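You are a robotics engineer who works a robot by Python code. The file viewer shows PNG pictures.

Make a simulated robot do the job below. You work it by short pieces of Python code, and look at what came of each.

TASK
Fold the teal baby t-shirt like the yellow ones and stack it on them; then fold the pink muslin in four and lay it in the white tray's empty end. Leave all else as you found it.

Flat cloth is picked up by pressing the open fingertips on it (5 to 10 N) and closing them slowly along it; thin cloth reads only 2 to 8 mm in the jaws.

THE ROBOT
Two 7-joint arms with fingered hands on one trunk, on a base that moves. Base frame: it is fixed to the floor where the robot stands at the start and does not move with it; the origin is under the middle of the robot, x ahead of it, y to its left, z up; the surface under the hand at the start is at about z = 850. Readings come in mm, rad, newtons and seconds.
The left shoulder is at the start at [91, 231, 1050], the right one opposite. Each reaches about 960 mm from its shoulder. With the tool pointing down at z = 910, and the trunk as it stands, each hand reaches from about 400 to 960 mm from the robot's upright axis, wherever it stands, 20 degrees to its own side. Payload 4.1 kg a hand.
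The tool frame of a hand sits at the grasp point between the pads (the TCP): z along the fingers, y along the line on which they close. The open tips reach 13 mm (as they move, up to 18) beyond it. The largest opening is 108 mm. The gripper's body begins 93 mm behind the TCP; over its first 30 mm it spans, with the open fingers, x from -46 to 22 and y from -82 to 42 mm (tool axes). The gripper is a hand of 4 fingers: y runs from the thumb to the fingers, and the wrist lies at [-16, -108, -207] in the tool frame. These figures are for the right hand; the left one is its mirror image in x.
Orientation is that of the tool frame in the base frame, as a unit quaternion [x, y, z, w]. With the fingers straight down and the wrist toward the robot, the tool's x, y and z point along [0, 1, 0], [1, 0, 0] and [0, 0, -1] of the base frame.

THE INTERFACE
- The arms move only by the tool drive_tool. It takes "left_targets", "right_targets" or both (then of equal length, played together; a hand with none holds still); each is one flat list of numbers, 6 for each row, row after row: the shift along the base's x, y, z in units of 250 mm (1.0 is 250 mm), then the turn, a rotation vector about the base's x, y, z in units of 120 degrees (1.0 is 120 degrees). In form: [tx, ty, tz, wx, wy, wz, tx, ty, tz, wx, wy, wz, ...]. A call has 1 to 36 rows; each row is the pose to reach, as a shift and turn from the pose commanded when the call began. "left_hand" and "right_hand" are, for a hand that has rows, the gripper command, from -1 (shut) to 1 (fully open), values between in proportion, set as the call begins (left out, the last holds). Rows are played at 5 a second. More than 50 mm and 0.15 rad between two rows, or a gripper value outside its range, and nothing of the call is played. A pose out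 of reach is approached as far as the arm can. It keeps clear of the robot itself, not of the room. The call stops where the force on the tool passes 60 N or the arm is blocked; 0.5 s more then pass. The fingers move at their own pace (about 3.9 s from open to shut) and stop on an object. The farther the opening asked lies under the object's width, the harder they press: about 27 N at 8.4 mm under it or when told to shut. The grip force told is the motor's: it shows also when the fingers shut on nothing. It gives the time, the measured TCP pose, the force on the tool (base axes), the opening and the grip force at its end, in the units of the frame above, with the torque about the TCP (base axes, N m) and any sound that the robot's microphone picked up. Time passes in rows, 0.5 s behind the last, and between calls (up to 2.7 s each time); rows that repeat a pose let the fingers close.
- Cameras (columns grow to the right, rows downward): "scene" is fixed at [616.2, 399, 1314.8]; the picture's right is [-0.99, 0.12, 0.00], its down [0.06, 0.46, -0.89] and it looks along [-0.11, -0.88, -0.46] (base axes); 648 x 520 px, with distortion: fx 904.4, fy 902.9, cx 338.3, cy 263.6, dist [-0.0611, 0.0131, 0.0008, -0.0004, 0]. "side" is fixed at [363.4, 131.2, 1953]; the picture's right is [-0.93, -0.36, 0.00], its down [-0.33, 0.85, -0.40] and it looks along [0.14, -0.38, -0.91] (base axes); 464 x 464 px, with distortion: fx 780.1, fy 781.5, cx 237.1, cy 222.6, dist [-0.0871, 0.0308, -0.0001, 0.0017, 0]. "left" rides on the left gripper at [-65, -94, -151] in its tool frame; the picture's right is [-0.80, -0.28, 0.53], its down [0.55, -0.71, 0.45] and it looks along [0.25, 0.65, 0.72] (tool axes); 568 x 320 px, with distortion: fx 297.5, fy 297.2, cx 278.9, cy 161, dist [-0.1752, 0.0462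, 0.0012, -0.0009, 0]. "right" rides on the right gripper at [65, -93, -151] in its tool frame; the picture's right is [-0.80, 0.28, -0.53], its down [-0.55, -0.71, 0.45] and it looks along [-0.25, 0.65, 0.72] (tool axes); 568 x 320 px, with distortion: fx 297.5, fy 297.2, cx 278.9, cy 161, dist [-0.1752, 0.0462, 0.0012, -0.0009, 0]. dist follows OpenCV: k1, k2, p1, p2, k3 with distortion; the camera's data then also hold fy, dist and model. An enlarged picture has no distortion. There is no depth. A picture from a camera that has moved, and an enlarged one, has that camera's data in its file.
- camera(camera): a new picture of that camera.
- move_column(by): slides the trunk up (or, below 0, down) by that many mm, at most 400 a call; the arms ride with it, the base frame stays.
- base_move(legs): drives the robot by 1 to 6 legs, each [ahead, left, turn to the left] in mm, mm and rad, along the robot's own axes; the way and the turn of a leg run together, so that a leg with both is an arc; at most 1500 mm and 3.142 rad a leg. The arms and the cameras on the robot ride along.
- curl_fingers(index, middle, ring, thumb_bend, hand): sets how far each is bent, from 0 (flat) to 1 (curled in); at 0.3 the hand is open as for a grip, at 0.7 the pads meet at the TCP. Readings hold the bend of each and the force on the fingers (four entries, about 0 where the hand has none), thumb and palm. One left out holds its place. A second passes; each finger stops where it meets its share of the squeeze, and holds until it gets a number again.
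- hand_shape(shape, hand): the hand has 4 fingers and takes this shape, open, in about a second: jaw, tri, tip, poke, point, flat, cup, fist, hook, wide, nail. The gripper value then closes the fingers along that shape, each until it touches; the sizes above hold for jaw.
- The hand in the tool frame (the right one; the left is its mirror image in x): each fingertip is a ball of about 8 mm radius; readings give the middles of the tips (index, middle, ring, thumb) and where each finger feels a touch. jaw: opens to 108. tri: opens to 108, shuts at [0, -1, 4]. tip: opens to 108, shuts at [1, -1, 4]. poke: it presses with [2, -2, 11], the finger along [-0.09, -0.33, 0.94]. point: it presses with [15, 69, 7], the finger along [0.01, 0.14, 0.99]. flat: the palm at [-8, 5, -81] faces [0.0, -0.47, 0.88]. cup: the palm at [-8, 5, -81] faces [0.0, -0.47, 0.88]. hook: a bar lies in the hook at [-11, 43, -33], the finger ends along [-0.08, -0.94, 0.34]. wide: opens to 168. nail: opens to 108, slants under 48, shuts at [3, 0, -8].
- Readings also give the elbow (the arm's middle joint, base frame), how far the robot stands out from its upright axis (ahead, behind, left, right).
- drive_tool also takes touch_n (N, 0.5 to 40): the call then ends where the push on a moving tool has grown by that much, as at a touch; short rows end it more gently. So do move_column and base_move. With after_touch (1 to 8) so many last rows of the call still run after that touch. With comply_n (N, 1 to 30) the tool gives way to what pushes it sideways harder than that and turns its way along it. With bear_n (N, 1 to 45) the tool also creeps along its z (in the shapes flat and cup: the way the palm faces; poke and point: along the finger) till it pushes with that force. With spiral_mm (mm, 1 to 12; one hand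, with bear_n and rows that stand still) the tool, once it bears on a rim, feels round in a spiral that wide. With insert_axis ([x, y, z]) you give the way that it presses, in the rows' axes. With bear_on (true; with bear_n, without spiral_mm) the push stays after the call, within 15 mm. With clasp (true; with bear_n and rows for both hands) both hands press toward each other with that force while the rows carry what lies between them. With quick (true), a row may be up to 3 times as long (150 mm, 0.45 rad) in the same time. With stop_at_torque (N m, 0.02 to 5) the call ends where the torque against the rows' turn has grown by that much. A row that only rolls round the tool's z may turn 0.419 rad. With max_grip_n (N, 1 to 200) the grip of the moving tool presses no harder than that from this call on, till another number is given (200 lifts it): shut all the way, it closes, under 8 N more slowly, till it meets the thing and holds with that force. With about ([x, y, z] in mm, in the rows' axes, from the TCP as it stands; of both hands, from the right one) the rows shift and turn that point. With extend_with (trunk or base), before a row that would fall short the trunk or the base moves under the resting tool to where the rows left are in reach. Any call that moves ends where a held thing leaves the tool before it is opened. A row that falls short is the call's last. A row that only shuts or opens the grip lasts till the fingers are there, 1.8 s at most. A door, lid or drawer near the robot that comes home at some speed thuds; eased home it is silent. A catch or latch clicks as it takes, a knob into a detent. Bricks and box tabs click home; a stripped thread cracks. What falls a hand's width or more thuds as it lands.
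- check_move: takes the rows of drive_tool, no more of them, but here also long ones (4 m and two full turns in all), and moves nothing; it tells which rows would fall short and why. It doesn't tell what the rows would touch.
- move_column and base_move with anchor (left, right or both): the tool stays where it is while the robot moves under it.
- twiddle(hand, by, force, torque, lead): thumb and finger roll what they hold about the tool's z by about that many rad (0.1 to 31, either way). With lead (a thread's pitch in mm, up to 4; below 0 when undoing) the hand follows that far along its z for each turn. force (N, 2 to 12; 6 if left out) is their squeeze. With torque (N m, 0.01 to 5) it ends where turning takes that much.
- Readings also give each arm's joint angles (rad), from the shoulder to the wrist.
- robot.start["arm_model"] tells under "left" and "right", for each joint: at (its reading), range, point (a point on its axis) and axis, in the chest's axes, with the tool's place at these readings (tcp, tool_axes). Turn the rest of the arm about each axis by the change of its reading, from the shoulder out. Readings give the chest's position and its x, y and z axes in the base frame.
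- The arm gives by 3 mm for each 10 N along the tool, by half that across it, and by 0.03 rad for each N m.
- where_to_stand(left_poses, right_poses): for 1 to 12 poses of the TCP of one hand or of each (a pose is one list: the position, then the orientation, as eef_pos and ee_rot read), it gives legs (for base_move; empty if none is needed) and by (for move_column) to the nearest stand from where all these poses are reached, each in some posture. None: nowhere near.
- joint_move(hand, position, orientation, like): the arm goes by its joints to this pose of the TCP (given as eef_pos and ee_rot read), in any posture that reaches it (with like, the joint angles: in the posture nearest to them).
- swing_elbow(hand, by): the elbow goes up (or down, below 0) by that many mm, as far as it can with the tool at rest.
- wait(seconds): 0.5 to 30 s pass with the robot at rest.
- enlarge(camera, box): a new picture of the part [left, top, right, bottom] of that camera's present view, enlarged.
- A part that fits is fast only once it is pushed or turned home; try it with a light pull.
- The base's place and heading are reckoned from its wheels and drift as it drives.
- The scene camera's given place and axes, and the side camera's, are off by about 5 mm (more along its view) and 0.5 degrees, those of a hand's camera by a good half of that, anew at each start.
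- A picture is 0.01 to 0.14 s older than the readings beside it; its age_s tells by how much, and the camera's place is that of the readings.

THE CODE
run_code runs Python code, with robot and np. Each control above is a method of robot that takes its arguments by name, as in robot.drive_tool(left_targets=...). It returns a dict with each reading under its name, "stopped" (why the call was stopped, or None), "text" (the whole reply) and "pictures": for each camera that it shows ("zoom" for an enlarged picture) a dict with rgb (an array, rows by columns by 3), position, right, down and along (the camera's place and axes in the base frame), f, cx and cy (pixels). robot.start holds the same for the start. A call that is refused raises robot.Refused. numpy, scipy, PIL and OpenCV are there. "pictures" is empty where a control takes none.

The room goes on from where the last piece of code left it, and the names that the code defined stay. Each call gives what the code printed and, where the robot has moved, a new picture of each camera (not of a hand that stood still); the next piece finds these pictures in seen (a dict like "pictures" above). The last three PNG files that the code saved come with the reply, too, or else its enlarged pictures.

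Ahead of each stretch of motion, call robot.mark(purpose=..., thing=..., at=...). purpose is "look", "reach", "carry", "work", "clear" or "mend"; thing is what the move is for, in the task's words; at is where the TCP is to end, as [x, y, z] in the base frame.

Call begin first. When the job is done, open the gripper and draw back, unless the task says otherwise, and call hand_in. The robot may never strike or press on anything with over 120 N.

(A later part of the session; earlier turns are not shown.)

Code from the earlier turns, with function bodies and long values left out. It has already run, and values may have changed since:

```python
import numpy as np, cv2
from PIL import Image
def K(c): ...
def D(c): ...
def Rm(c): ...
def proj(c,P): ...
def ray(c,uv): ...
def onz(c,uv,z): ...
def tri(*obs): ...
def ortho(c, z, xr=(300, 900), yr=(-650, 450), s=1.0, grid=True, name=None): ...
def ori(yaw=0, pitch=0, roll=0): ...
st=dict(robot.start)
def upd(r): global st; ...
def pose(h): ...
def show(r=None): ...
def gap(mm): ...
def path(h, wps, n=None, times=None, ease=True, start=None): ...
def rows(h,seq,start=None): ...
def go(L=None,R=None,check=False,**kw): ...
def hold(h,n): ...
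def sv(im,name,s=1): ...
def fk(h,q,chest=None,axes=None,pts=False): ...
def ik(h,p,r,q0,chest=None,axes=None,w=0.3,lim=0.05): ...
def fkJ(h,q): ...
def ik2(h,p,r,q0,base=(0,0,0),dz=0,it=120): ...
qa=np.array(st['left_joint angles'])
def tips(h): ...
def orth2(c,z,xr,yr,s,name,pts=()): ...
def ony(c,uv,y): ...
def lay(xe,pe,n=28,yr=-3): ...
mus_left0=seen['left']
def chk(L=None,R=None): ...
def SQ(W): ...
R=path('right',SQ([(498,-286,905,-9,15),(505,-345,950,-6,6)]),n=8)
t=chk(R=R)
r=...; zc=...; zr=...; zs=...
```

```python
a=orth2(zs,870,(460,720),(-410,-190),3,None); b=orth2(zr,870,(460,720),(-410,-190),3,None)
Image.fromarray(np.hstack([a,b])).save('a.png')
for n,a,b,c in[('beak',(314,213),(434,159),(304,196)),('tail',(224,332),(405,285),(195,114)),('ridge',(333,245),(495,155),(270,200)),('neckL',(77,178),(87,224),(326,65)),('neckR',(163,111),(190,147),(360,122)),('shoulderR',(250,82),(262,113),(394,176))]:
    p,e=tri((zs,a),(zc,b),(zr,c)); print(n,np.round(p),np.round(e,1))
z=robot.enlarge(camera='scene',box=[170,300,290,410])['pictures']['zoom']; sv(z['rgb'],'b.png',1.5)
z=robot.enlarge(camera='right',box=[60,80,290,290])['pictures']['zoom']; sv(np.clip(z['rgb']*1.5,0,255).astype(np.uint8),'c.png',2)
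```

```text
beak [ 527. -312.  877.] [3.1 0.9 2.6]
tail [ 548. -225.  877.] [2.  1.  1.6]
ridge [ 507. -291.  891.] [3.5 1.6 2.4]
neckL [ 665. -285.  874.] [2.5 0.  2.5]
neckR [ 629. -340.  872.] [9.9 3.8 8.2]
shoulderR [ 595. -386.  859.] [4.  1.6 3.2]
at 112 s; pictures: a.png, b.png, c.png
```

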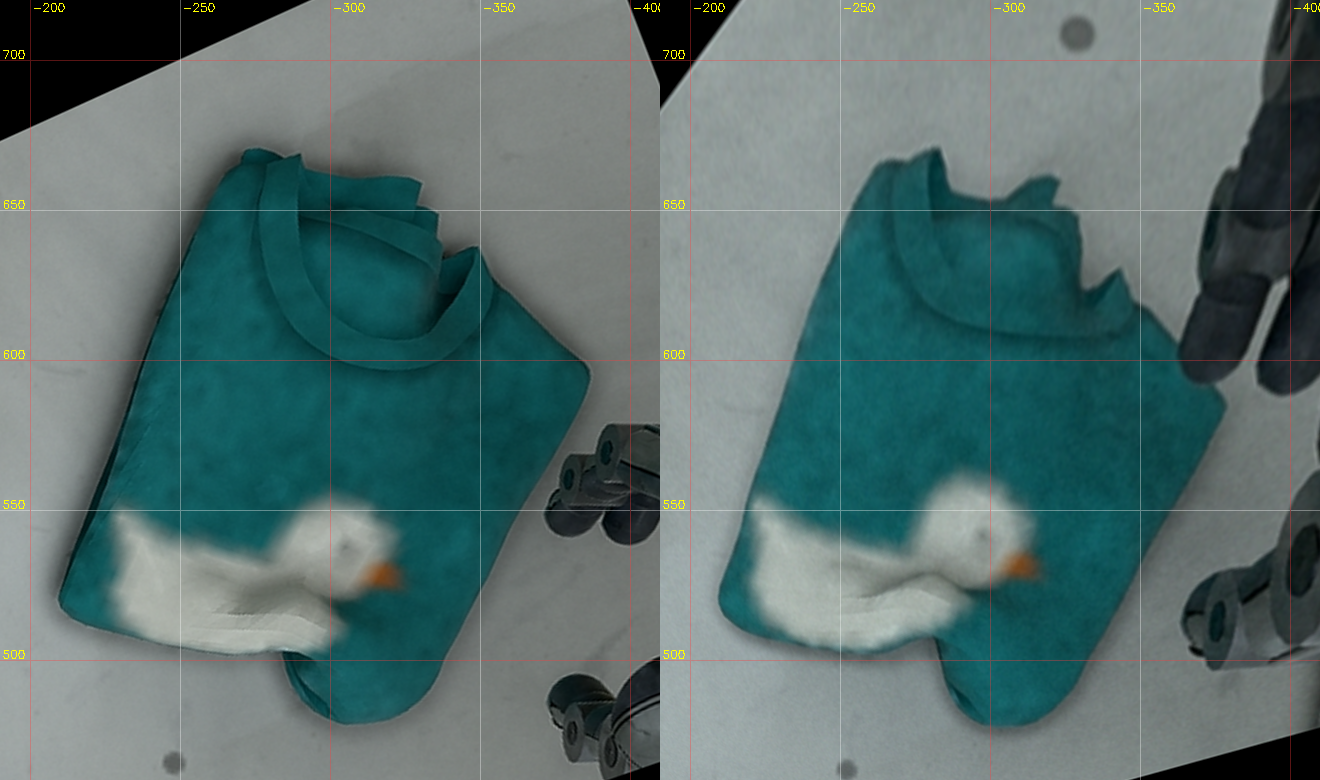

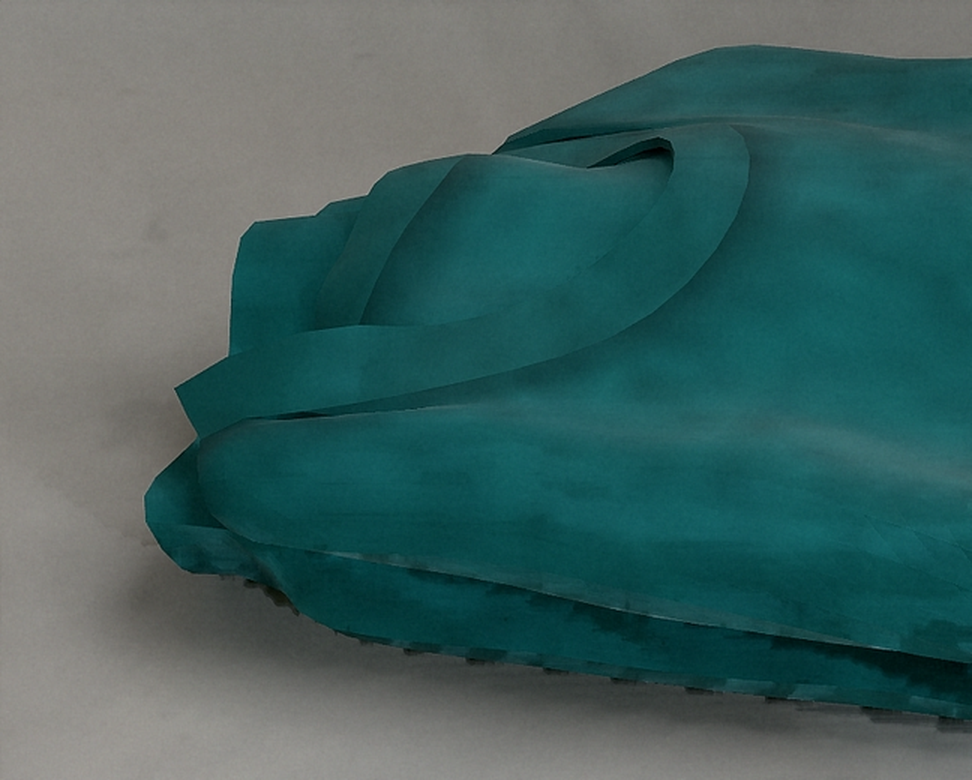

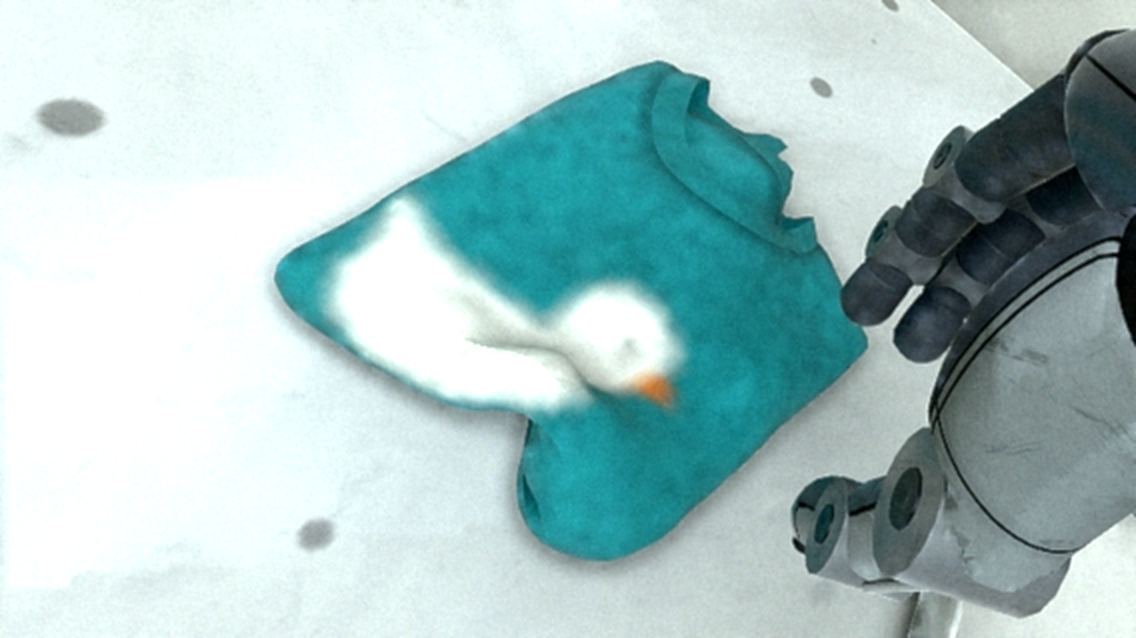

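```python
PL=[('sh',(498,-218,866),-27,0),('apex',(640,-240,1010),-27,-10),('over',(778,-262,890),-27,-35),('fold',(668,-245,870),-27,15),('far',(790,-563,1060),-30,45),('near',(650,-543,903),-30,20)]
PR=[('sh',(482,-316,866),9,0),('apex',(624,-338,1010),9,-10),('over',(762,-360,890),9,-35),('fold',(652,-343,870),9,15),('far',(774,-661,1060),5,45),('near',(634,-641,903),5,20)]
for base in[(-50,-260,-11),(-60,-330,-11),(-40,-330,-11),(-30,-300,-20),(-40,-380,-5)]:
    print(base)
    for h,PP in(('left',PL),('right',PR)):
        q=qa; out=[]
        for n,p,y,pt in PP:
            q,e,mg=ik2(h,p,ori(y,pt),q,base,0,it=80); out.append(f'{n}:{e:.0f}/{mg:.2f}')
        print('  ',h,out)
# room on the right, and the base's outline
c=seen['side']
for z in(200,300,400): print(z,np.round(onz(c,[(412,427),(464,442),(355,455),(335,464)],z)))
print('slab',np.round(onz(c,[(352,272),(272,408)],830)),np.round(onz(seen['scene'],[(520,355),(487,353)],830)))
print(tri((c,(352,272)),(seen['scene'],(519,355))))
print('knob',np.round(onz(c,[(347,291)],780)),np.round(onz(c,[(347,291)],700)))
print('bench',np.round(onz(seen['scene'],[(466,94),(456,42)],800)),np.round(onz(seen['scene'],[(520,371),(648,376)],200)))
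robot.enlarge(camera='side',box=[220,0,464,244]); robot.enlarge(camera='side',box=[200,220,464,464])
```

```text
(-50, -260, -11)
   left ['sh:0/0.37', 'apex:0/0.33', 'over:311/0.00', 'fold:200/0.00', 'far:113/0.00', 'near:151/0.00']
   right ['sh:0/0.60', 'apex:0/0.45', 'over:602/0.00', 'fold:137/0.00', 'far:0/0.26', 'near:90/0.00']
(-60, -330, -11)
   left ['sh:0/0.36', 'apex:0/0.21', 'over:302/0.00', 'fold:0/0.66', 'far:0/0.39', 'near:0/0.68']
   right ['sh:0/0.75', 'apex:0/0.46', 'over:608/0.00', 'fold:138/0.00', 'far:0/0.00', 'near:155/0.00']
(-40, -330, -11)
   left ['sh:0/0.30', 'apex:0/0.26', 'over:173/0.00', 'fold:0/0.70', 'far:0/0.35', 'near:0/0.66']
   right ['sh:0/0.68', 'apex:0/0.53', 'over:559/0.00', 'fold:0/0.79', 'far:0/0.49', 'near:0/0.74']
(-30, -300, -20)
   left ['sh:0/0.17', 'apex:0/0.37', 'over:80/0.00', 'fold:0/0.55', 'far:0/0.28', 'near:0/0.61']
   right ['sh:0/0.73', 'apex:0/0.42', 'over:446/0.00', 'fold:0/0.77', 'far:0/0.66', 'near:0/0.80']
(-40, -380, -5)
   left ['sh:0/0.37', 'apex:0/0.14', 'over:221/0.00', 'fold:108/0.00', 'far:31/0.00', 'near:88/0.00']
   right ['sh:0/0.70', 'apex:0/0.63', 'over:509/0.00', 'fold:0/0.76', 'far:0/0.37', 'near:0/0.64']
200 [[ 101. -268.  200.]
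 [ -17. -277.  200.]
 [ 201. -166.  200.]
 [ 236. -132.  200.]]
300 [[ 116. -245.  300.]
 [   5. -253.  300.]
 [ 210. -149.  300.]
 [ 243. -117.  300.]]
400 [[ 131. -222.  400.]
 [  26. -230.  400.]
 [ 220. -132.  400.]
 [ 251. -102.  400.]]
slab [[ 347. -318.  830.]
 [ 391.  -79.  830.]] [[ 349. -311.  830.]
 [ 380. -319.  830.]]
(array([ 346.42237983, -320.00227686,  824.27768321]), [0.11191161250169558, 0.11191161250178584])
knob [[ 344. -304.  780.]] [[ 342. -334.  700.]]
bench [[  158. -1260.   800.]
 [   77. -1672.   800.]] [[   20. -1173.   200.]
 [ -251. -1118.   200.]]
at 112 s; pictures: 160_zoom.png, 161_zoom.png
```

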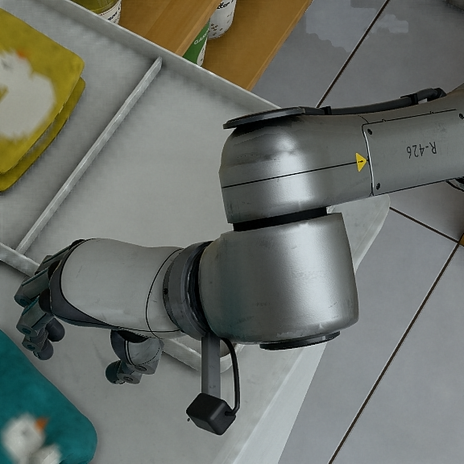

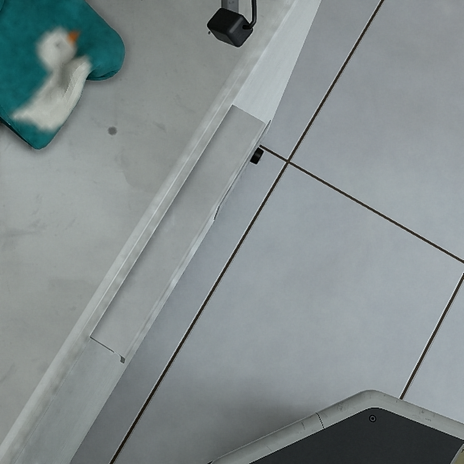

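```python
PL=[('hem',(795,-262,866),-27,0),('apex',(650,-240,1010),-27,15),('over',(520,-220,890),-27,35),('fold',(630,-237,870),-27,-10),('up',(630,-240,1060),-27,20),('far',(790,-563,1060),-27,40),('near',(650,-543,903),-27,20)]
PR=[('push0',(580,-300,868),-20,0),('push1',(720,-305,868),-8,0),('pin',(750,-360,864),-10,0),('unf',(480,-320,880),-10,25),('hem',(779,-360,866),9,0),('apex',(634,-338,1010),9,15),('over',(504,-318,890),9,35),('fold',(614,-335,870),9,-10),('up',(614,-338,1060),9,20),('far',(774,-661,1060),9,40),('near',(634,-641,903),9,20)]
for base,dz in[((-45,-330,-11),0),((-45,-330,-11),150),((-45,-360,-11),150),((-35,-300,-16),150),((-45,-330,-11),230)]:
    print(base,dz)
    for h,PP in(('left',PL),('right',PR)):
        out=[]
        for n,p,y,pt in PP:
            q,e,mg=ik2(h,p,ori(y,pt),qa,base,dz,it=80); out.append(f'{n}:{e:.0f}/{mg:.2f}')
        print('  ',h,' '.join(out))
```

```text
(-45, -330, -11) 0
   left hem:1/0.00 apex:0/0.49 over:0/0.03 fold:0/0.37 up:0/0.53 far:0/0.53 near:0/0.61
   right push0:0/0.66 push1:0/0.56 pin:0/0.60 unf:0/0.55 hem:0/0.14 apex:0/0.89 over:0/0.28 fold:0/0.69 up:0/0.86 far:0/0.41 near:0/0.64
(-45, -330, -11) 150
   left hem:3/0.00 apex:0/0.64 over:0/0.14 fold:0/0.46 up:0/0.53 far:0/0.15 near:0/0.33
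   right push0:0/0.58 push1:0/0.45 pin:0/0.49 unf:0/0.44 hem:0/0.06 apex:0/0.64 over:0/0.15 fold:0/0.73 up:0/0.59 far:0/0.49 near:0/0.46
(-45, -360, -11) 150
   left hem:20/0.00 apex:0/0.64 over:0/0.19 fold:0/0.40 up:0/0.53 far:0/0.12 near:0/0.30
   right push0:0/0.51 push1:0/0.36 pin:0/0.39 unf:0/0.39 hem:12/0.00 apex:0/0.65 over:0/0.19 fold:0/0.66 up:0/0.60 far:0/0.41 near:0/0.40
(-35, -300, -16) 150
   left hem:0/0.17 apex:0/0.55 over:0/0.08 fold:0/0.58 up:0/0.43 far:0/0.15 near:0/0.33
   right push0:0/0.56 push1:0/0.41 pin:0/0.43 unf:0/0.44 hem:31/0.00 apex:0/0.64 over:0/0.09 fold:0/0.69 up:0/0.59 far:0/0.61 near:0/0.54
(-45, -330, -11) 230
   left hem:28/0.00 apex:0/0.56 over:0/0.07 fold:0/0.50 up:0/0.51 far:3/0.00 near:0/0.20
   right push0:0/0.51 push1:0/0.34 pin:0/0.27 unf:0/0.35 hem:76/0.00 apex:0/0.49 over:0/0.08 fold:0/0.66 up:0/0.43 far:0/0.38 near:0/0.32
at 112 s; pictures: none, as the robot has not moved
```

```python
robot.mark(purpose='mend',thing='teal baby t-shirt',at=[505,-345,950])
pre_side=robot.camera(camera='side')['pictures']['side']; pre_right=robot.camera(camera='right')['pictures']['right']
r=upd(robot.base_move(legs=[[5,-328,-0.192]],anchor='both')); show(r)
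print(st['robot x, y, heading'],st['chest position'],st['left_elbow'],st['right_elbow'])
```

```text
stopped: None t 118.5
left [575.3, 171.2, 1014.7] F [-2.3, 0.5, 0.4] gap 49.5 grip 0.1 ff [0.0, 0.0, 0.0, 0.0, 0.0, 0.0] q [ 1.58  2.05 -1.41  1.74 -1.41  1.02 -2.89]
right [507.8, -343.2, 950.8] F [-1.5, -0.7, -1.3] gap 40.8 grip 0.1 ff [0.1, 0.1, 0.0, 0.0, 0.1, 0.1] q [ 1.44  0.5  -0.76  1.98 -2.26  2.   -1.82]
[-14.6, -293.9, -0.161] [-14.5, -291.5, 1024.2] [134.0, 286.0, 1163.0] [398.0, -660.0, 1034.0]
at 119 s; pictures: scene, side
```

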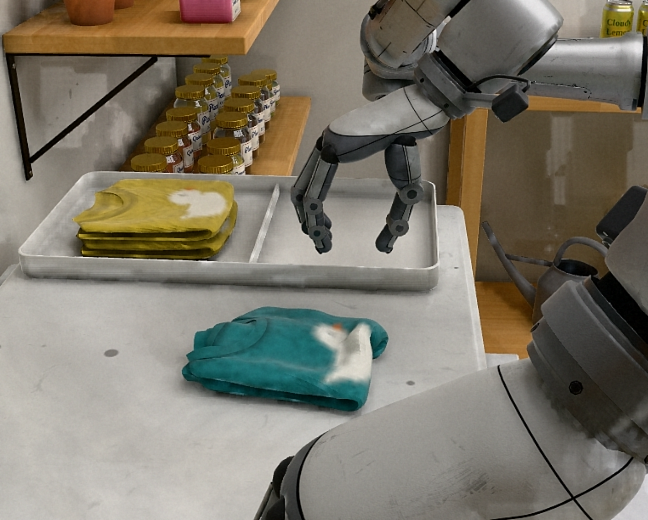

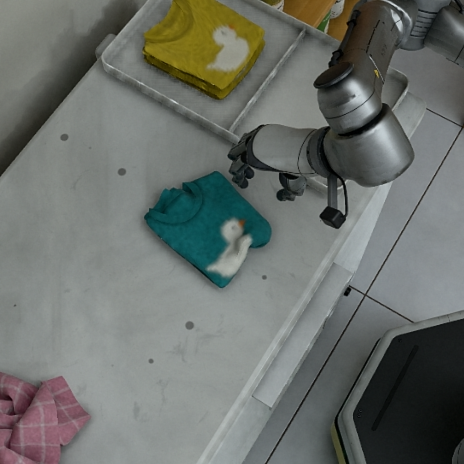

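```python
post=robot.camera(camera='right')['pictures']['right']
def shift_between(c1,c2,z,xr,yr,s=2):
    a=cv2.cvtColor(ortho(c1,z,xr,yr,s,grid=False),cv2.COLOR_RGB2GRAY).astype(np.float32); b=cv2.cvtColor(ortho(c2,z,xr,yr,s,grid=False),cv2.COLOR_RGB2GRAY).astype(np.float32)
    (du,dv),resp=cv2.phaseCorrelate(a-a.mean(),b-b.mean(),cv2.createHanningWindow(a.shape[::-1],cv2.CV_32F)); return round(-dv/s,1),round(-du/s,1),round(resp,2)
print('now minus before (x,y):',shift_between(pre_right,post,870,(470,690),(-350,-190)))
postL=robot.camera(camera='left')['pictures']['left']
print('left:',shift_between(mus_left0,postL,865,(600,820),(-20,170)))
sv(np.hstack([ortho(pre_right,870,(460,720),(-410,-190),2),ortho(post,870,(460,720),(-410,-190),2)]),'a.png')
```

```text
now minus before (x,y): (2.0, 2.3, 0.66)
left: (1.5, 2.7, 0.96)
at 119 s; pictures: a.png
```

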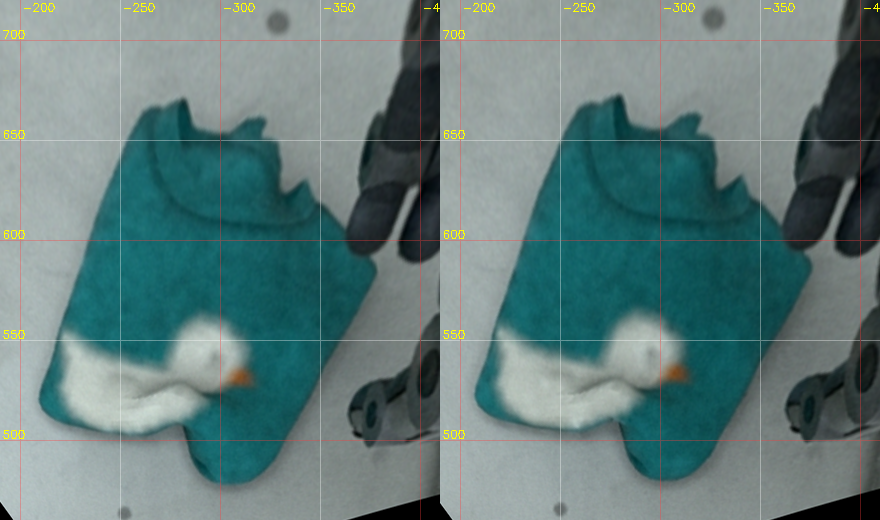

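```python
robot.mark(purpose='mend',thing='teal baby t-shirt',at=[700,-286,872])
R=path('right',SQ([(570,-302,925,-19,2),(586,-292,895,-23,2),(586,-292,884,-23,2)]),n=8)
R2=path('right',SQ([(700,-286,872,-9,2)]),n=12,start=(np.array([586,-292,872.]),ori(-23,2)))
t=chk(R=R+R2); print(t)
if t.startswith('every'):
    r=go(None,R,right_hand=gap(66))
    r=go(None,hold('right',6),bear_n=5)
    z=pose('right')[0][2]
    r=go(None,path('right',SQ([(700,-286,z,-9,2)]),n=12),bear_n=5)
```

```text
every row is in reach
stopped: None t 121.1
left [575.3, 171.3, 1014.6] F [0.1, 0.4, -1.5] gap 49.5 grip 0.1 ff [0.0, 0.0, 0.0, 0.1, 0.0, 0.1] q [ 1.58  2.05 -1.41  1.74 -1.41  1.02 -2.89]
right [585.9, -292.8, 884.2] F [-1.1, -0.6, -0.8] gap 64.5 grip 0.1 ff [0.0, 0.0, 0.0, 0.1, 0.0, 0.1] q [ 1.67  0.39 -1.2   1.56 -2.13  1.74 -1.49]
stopped: None t 122.8
left [575.1, 171.2, 1014.7] F [0.1, 0.3, -1.5] gap 49.5 grip 0.2 ff [0.0, 0.0, 0.1, 0.0, 0.0, 0.0] q [ 1.58  2.05 -1.41  1.74 -1.41  1.02 -2.89]
right [585.8, -293.4, 874.3] F [-1.2, -1.2, 1.7] gap 65.7 grip 0.1 ff [0.0, 0.0, 0.1, 0.0, 0.1, 0.0] q [ 1.66  0.39 -1.21  1.56 -2.14  1.74 -1.48]
stopped: None t 125.7
left [574.8, 171.2, 1014.9] F [-0.1, 0.1, -0.6] gap 49.5 grip 0.2 ff [0.0, 0.0, 0.0, 0.0, 0.1, 0.1] q [ 1.58  2.05 -1.41  1.74 -1.41  1.02 -2.89]
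right [699.5, -285.8, 872.2] F [-2.7, -0.3, 3.2] gap 66.6 grip 0.0 ff [0.1, 0.0, 0.0, 0.1, 0.0, 0.0] q [ 1.65  0.34 -1.2   1.16 -2.14  1.38 -1.98]
at 126 s; pictures: scene, right, side
```

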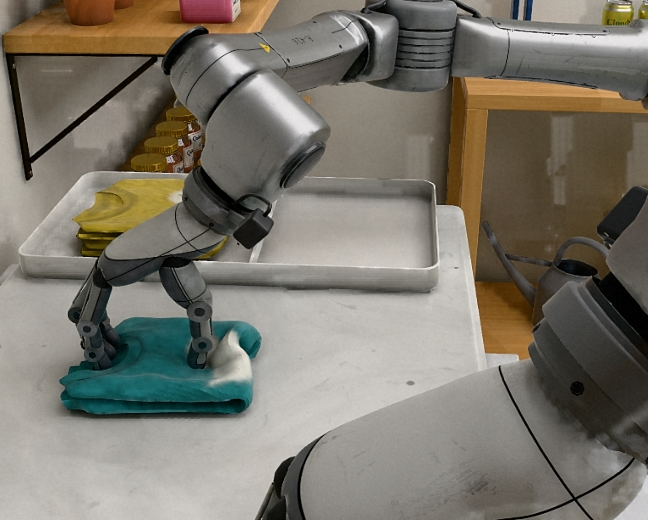

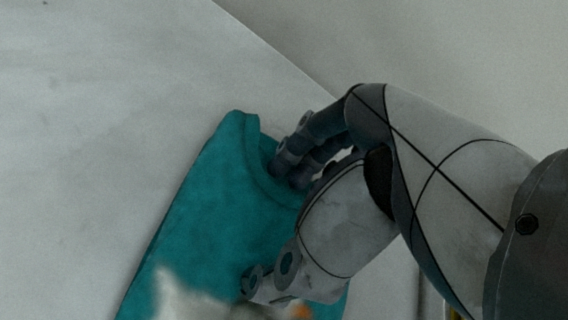

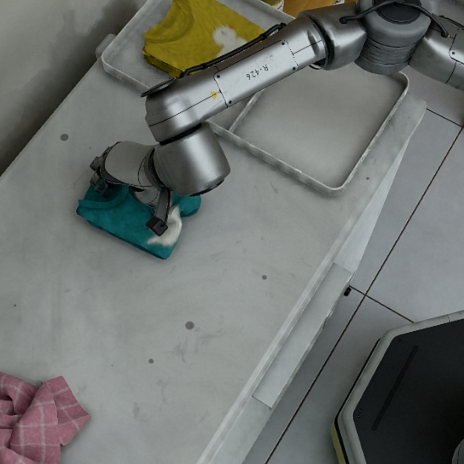

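```python
robot.mark(purpose='mend',thing='teal baby t-shirt',at=[742,-342,900])
R=path('right',SQ([(703,-290,900,-9,2),(725,-318,912,-10,1),(742,-344,902,-12,0)]),n=7)
r=go(None,R,right_hand=gap(36))
P=tips('right'); print(np.round(P))
zr=robot.enlarge(camera='right',box=[100,60,400,320])['pictures']['zoom']
zs=robot.enlarge(camera='side',box=[60,130,240,310])['pictures']['zoom']
a=orth2(zs,868,(570,830),(-410,-190),3,None,P); b=orth2(zr,868,(570,830),(-410,-190),3,None,P)
Image.fromarray(np.hstack([a,b])).save('a.png')
zc=robot.enlarge(camera='scene',box=[30,270,290,440])['pictures']['zoom']; sv(zc['rgb'],'b.png',1.3)
sv(np.clip(zr['rgb']*1.4,0,255).astype(np.uint8),'c.png',1.8)
```

```text
stopped: None t 127.8
left [575.2, 171.2, 1014.7] F [0.1, 0.7, -0.4] gap 49.5 grip 0.2 ff [0.0, 0.0, 0.1, 0.0, 0.1, 0.0] q [ 1.58  2.05 -1.41  1.74 -1.41  1.02 -2.89]
right [742.4, -344.3, 899.3] F [-3.1, 0.1, 0.3] gap 33.6 grip 0.0 ff [0.1, 0.0, 0.1, 0.1, 0.0, 0.0] q [ 1.66  0.39 -1.18  1.   -2.08  1.36 -2.13]
[[ 770. -341.  894.]
 [ 766. -360.  894.]
 [ 762. -377.  900.]
 [ 717. -341.  896.]]
at 128 s; pictures: scene, right, side, a.png, b.png, c.png
```

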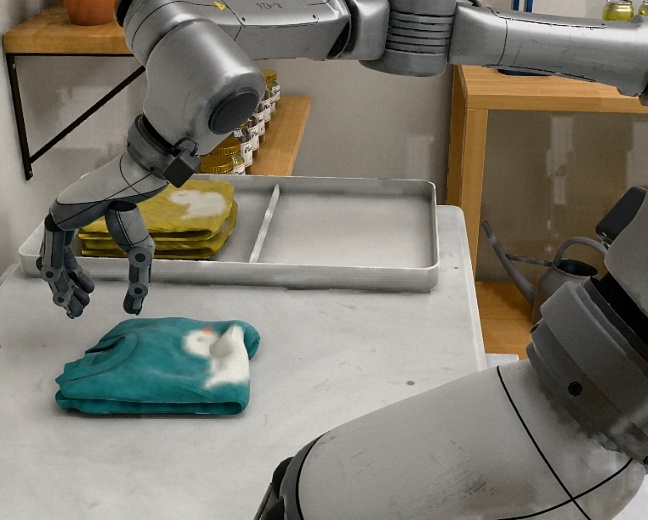

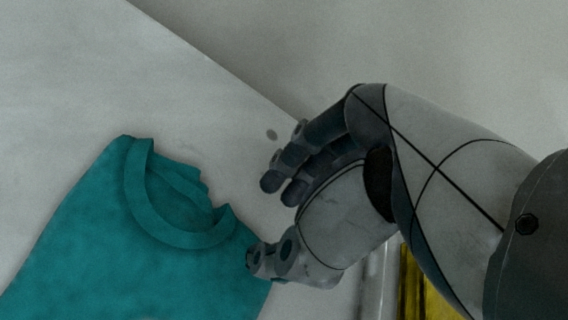

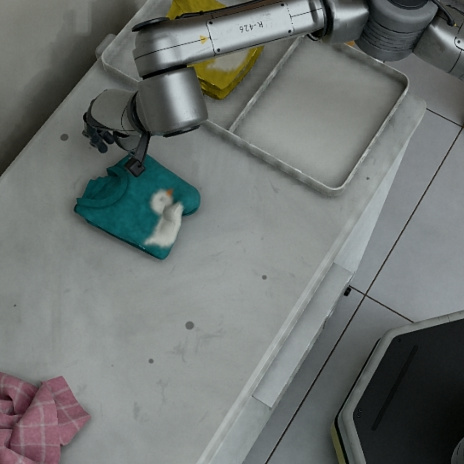

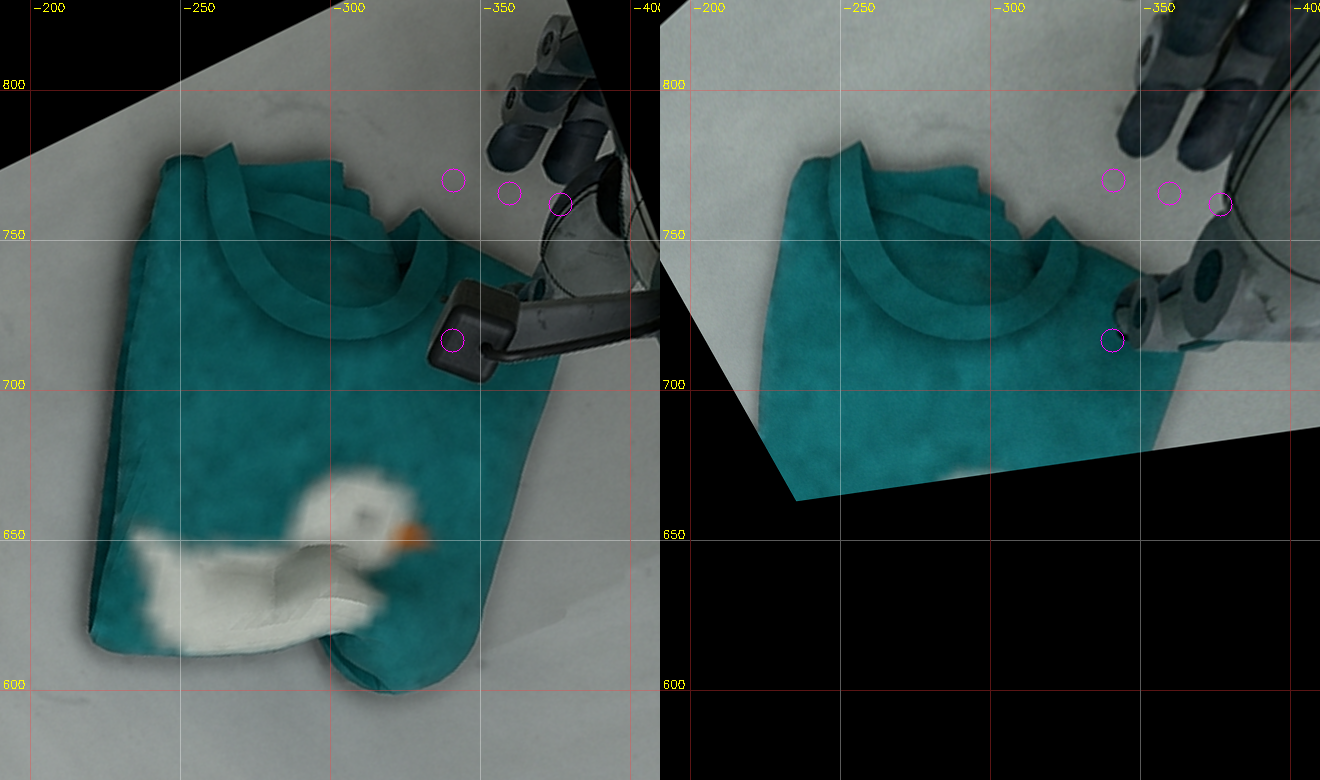

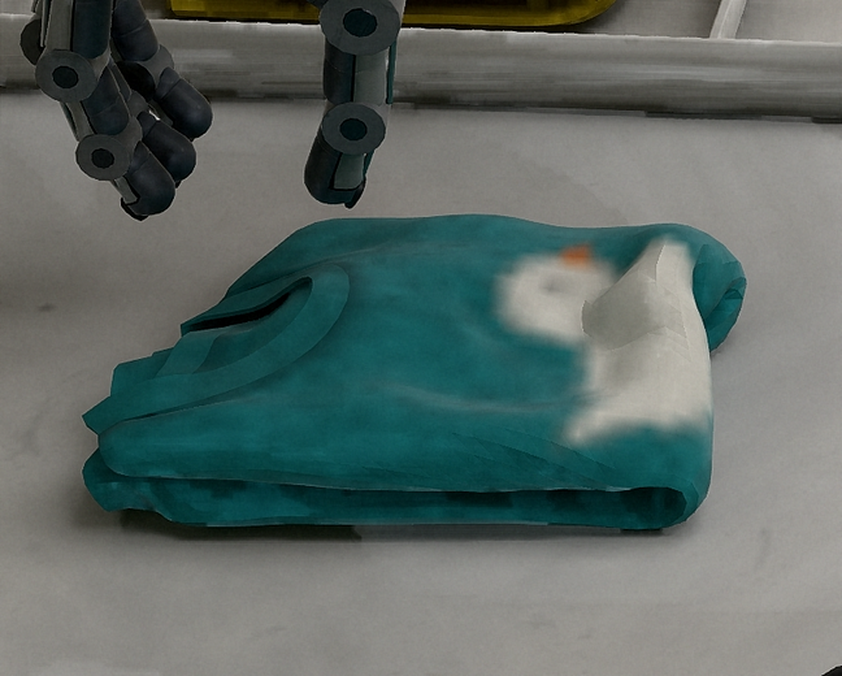

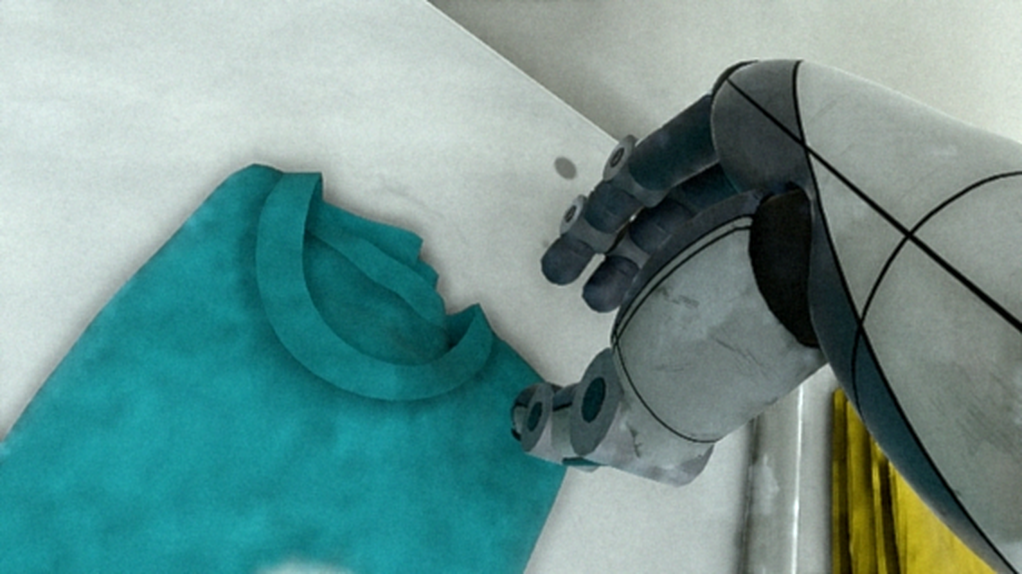

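```python
robot.mark(purpose='mend',thing='teal baby t-shirt',at=[720,-333,864])
R=SQ([(737,-339,888,-12,-1)]+[(734,-336,878,-12,-2)]*7)
r=go(None,R,bear_n=7)
print(np.round(tips('right'),1))
pr,rr=pose('right')
u=[.2,.4,.6,.8,1,1,1,1,1]
r=go(None,[(pr+np.array([-15,3,0])*k,ori(-12,-2-4*k)) for k in u],bear_n=7,right_hand=-1)
print(np.round(tips('right'),1))
robot.enlarge(camera='right',box=[140,100,380,320])
robot.enlarge(camera='scene',box=[30,270,290,440])
```

```text
stopped: None t 129.8
left [575.0, 171.2, 1014.7] F [0.1, 0.4, -0.3] gap 49.5 grip 0.0 ff [0.0, 0.1, 0.0, 0.0, 0.0, 0.1] q [ 1.58  2.05 -1.41  1.74 -1.41  1.02 -2.89]
right [733.9, -335.3, 864.0] F [-0.2, -0.9, 5.9] gap 35.1 grip 0.0 ff [0.1, 0.0, 0.1, 0.0, 0.0, 0.0] q [ 1.62  0.36 -1.19  1.   -2.07  1.34 -2.1 ]
[[ 761.1 -332.1  858. ]
 [ 756.8 -350.6  857.8]
 [ 753.3 -367.7  863.4]
 [ 707.9 -331.9  861.6]]
stopped: None t 132.3
left [574.9, 171.2, 1014.9] F [0.2, 0.7, -0.5] gap 49.5 grip 0.0 ff [0.0, 0.0, 0.1, 0.1, 0.0, 0.0] q [ 1.58  2.05 -1.41  1.74 -1.41  1.02 -2.89]
right [718.7, -332.6, 863.7] F [-0.8, -2.9, 5.2] gap 0.0 grip 27.2 ff [0.1, 0.0, 0.0, 0.0, 0.0, 0.0] q [ 1.62  0.36 -1.18  1.   -2.02  1.39 -2.12]
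[[ 723.3 -324.1  858.5]
 [ 718.7 -344.   859.2]
 [ 713.5 -360.   863.1]
 [ 708.3 -328.8  861.2]]
at 132 s; pictures: scene, right, side, 180_zoom.png, 181_zoom.png
```

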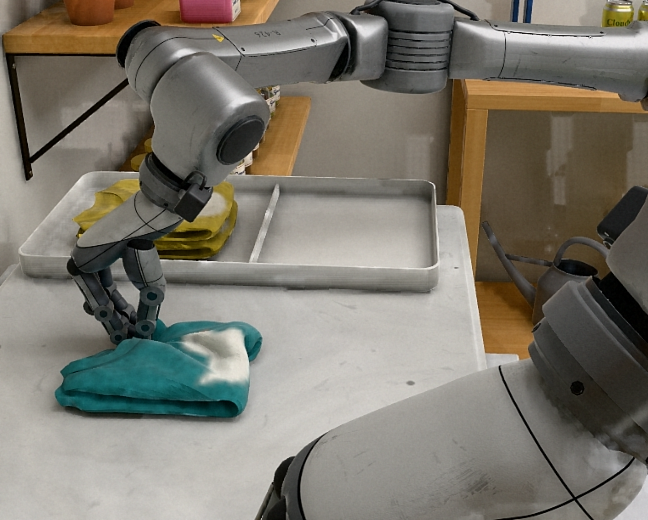

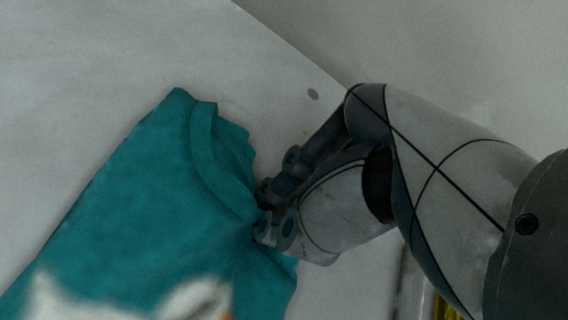

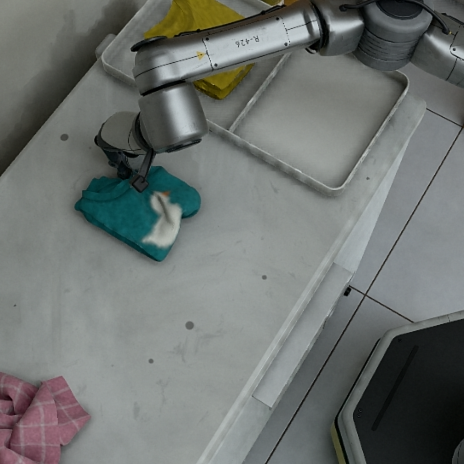

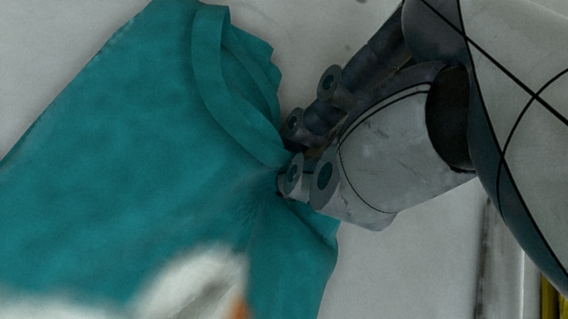

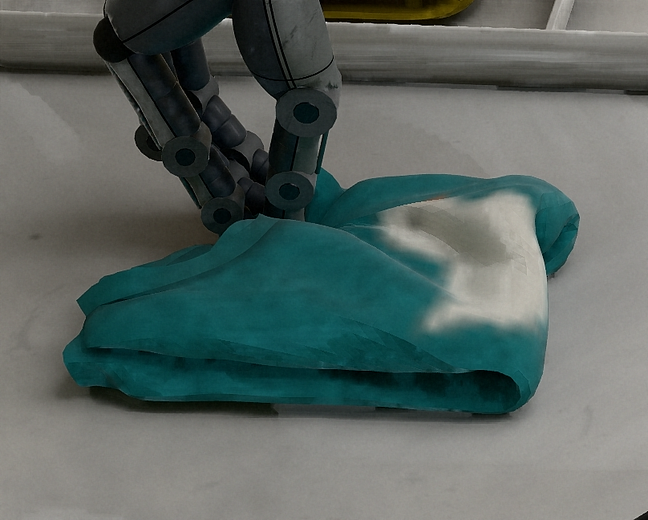

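```python
robot.mark(purpose='mend',thing='teal baby t-shirt',at=[600,-313,995])
R=path('right',SQ([(710,-331,905,-12,-4),(675,-325,962,-12,2),(600,-313,996,-12,12)]),n=11)
r=go(None,R)
robot.enlarge(camera='scene',box=[30,170,330,440])
robot.enlarge(camera='side',box=[60,130,240,310])
```

```text
stopped: None t 135.2
left [575.2, 171.3, 1014.7] F [0.1, -0.3, -1.4] gap 49.5 grip 0.1 ff [0.0, 0.1, 0.0, 0.1, 0.0, 0.0] q [ 1.58  2.05 -1.41  1.74 -1.41  1.02 -2.89]
right [600.1, -313.4, 993.5] F [-1.5, 0.1, -2.1] gap 0.0 grip 26.5 ff [0.0, 0.1, 0.0, 0.0, 0.1, 0.0] q [ 1.83  0.55 -1.17  1.64 -2.11  1.65 -1.68]
at 136 s; pictures: scene, right, side, 184_zoom.png, 185_zoom.png
```

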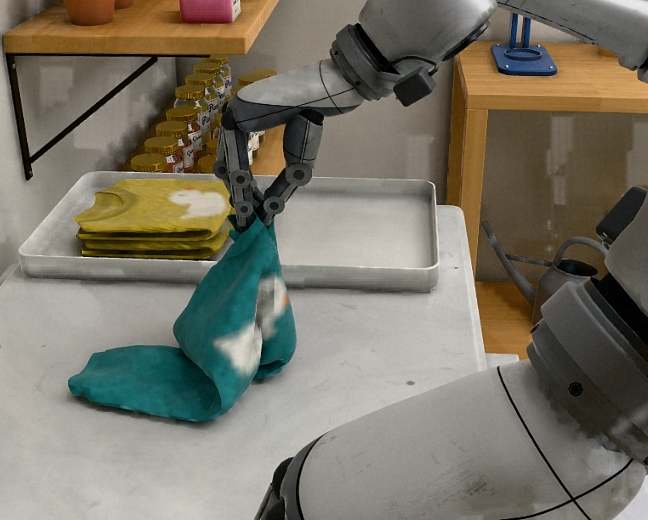

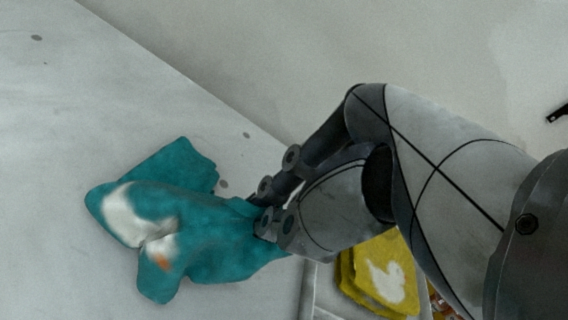

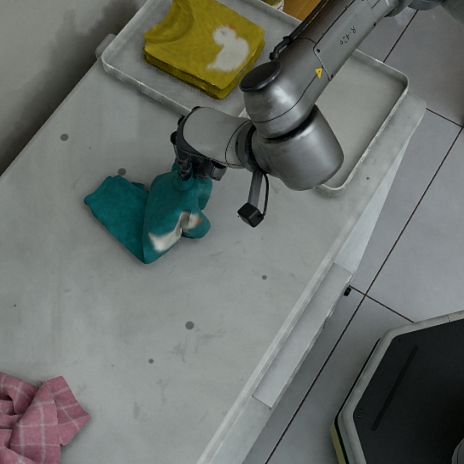

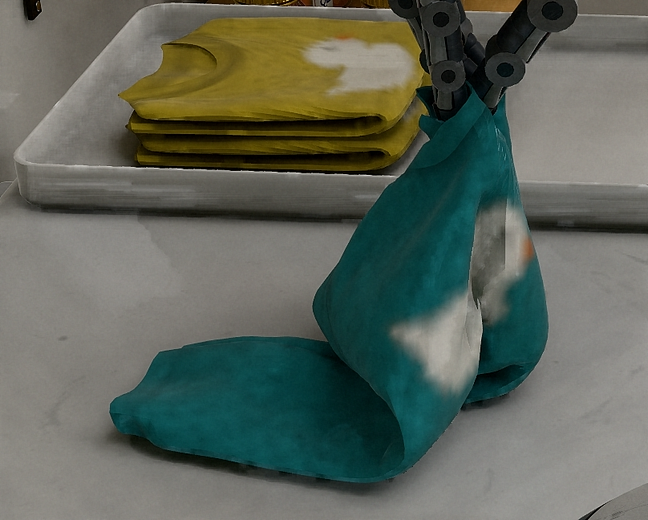

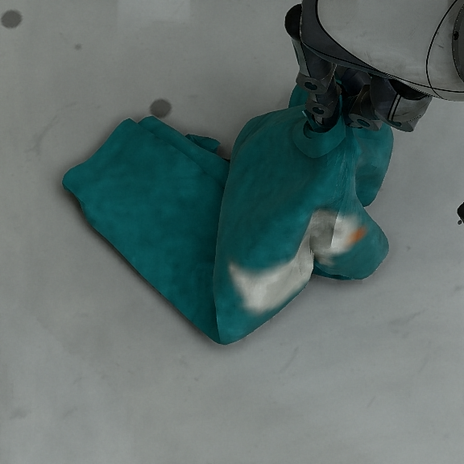

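```python
R=path('right',SQ([(615,-312,1100,-12,22),(625,-320,1265,-12,45)]),n=14)
t=chk(R=R); print(t)
if t.startswith('every'):
    robot.mark(purpose='mend',thing='teal baby t-shirt',at=[625,-320,1265])
    r=go(None,R)
    robot.enlarge(camera='scene',box=[30,0,400,420])
```

```text
every row is in reach
stopped: None t 139.1
left [575.2, 171.3, 1014.6] F [0.6, 0.3, -0.6] gap 49.5 grip 0.1 ff [0.1, 0.1, 0.0, 0.1, 0.0, 0.0] q [ 1.58  2.05 -1.41  1.74 -1.41  1.02 -2.89]
right [625.0, -319.6, 1265.2] F [-3.9, -2.6, -3.1] gap 0.0 grip 27.1 ff [0.1, 0.0, 0.1, 0.0, 0.0, 0.1] q [ 2.18  0.64 -1.15  1.55 -2.33  1.62 -1.82]
at 140 s; pictures: scene, right, side, 189_zoom.png
```

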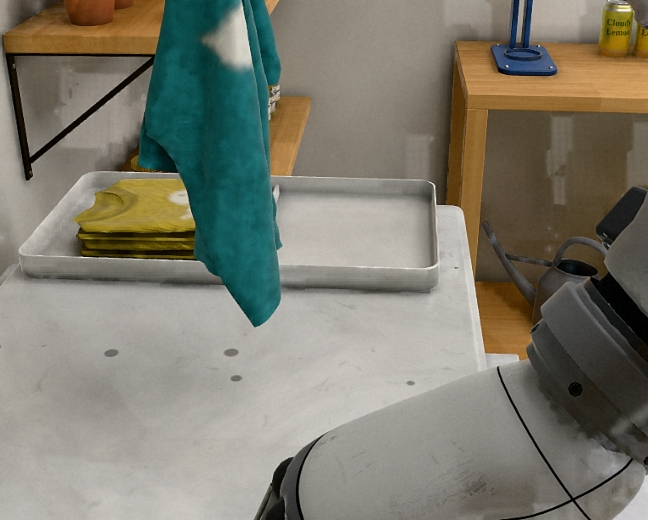

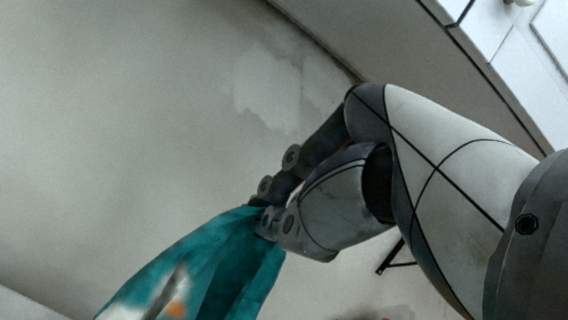

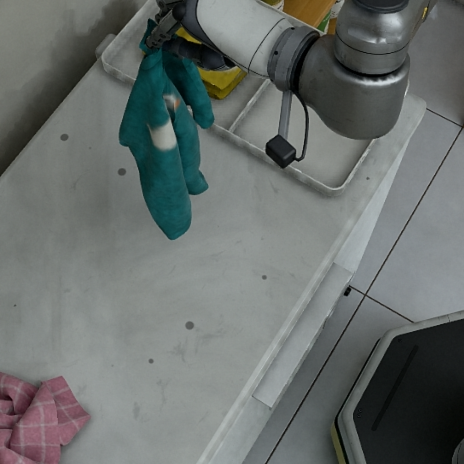

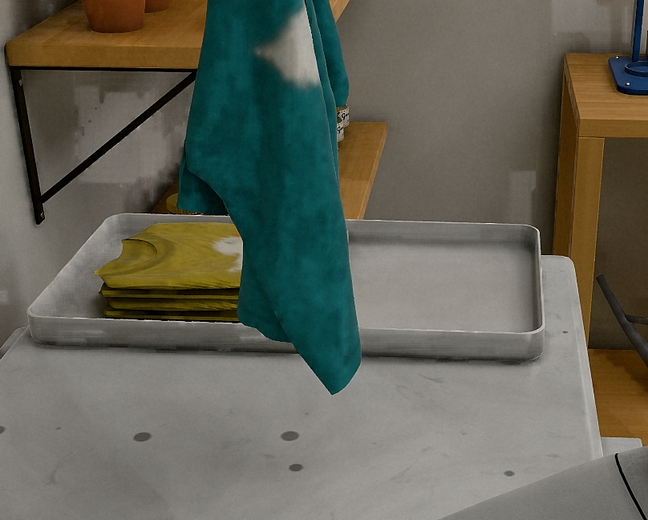

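```python
zs=robot.enlarge(camera='side',box=[60,10,300,250])['pictures']['zoom']; sv(np.clip(zs['rgb']*1.4,0,255).astype(np.uint8),'a.png',2)
zc=robot.enlarge(camera='scene',box=[60,0,400,340])['pictures']['zoom']; sv(np.clip(zc['rgb']*1.3,0,255).astype(np.uint8),'b.png',1.6)
for n,a,b in[('low',(172,239),(255,326)),('Lsleeve',(121,143),(140,165)),('Rhem',(207,187),(282,245)),('Rsleeve',(207,128),(275,85))]:
    p,e=tri((seen['side'],a),(seen['scene'],b)); print(n,np.round(p),np.round(e,1), np.round(np.linalg.norm(p-pose('right')[0])))
zl=robot.enlarge(camera='left',box=[400,0,568,160])['pictures']['zoom']; sv(zl['rgb'],'c.png')
```

```text
low [ 604. -235.  929.] [1.3 1.3] 348.0
Lsleeve [ 690. -293. 1052.] [0.6 0.6] 225.0
Rhem [ 578. -313.  964.] [1.2 1.2] 305.0
Rsleeve [ 578. -327. 1104.] [1. 1.] 168.0
at 142 s; pictures: a.png, b.png, c.png
```

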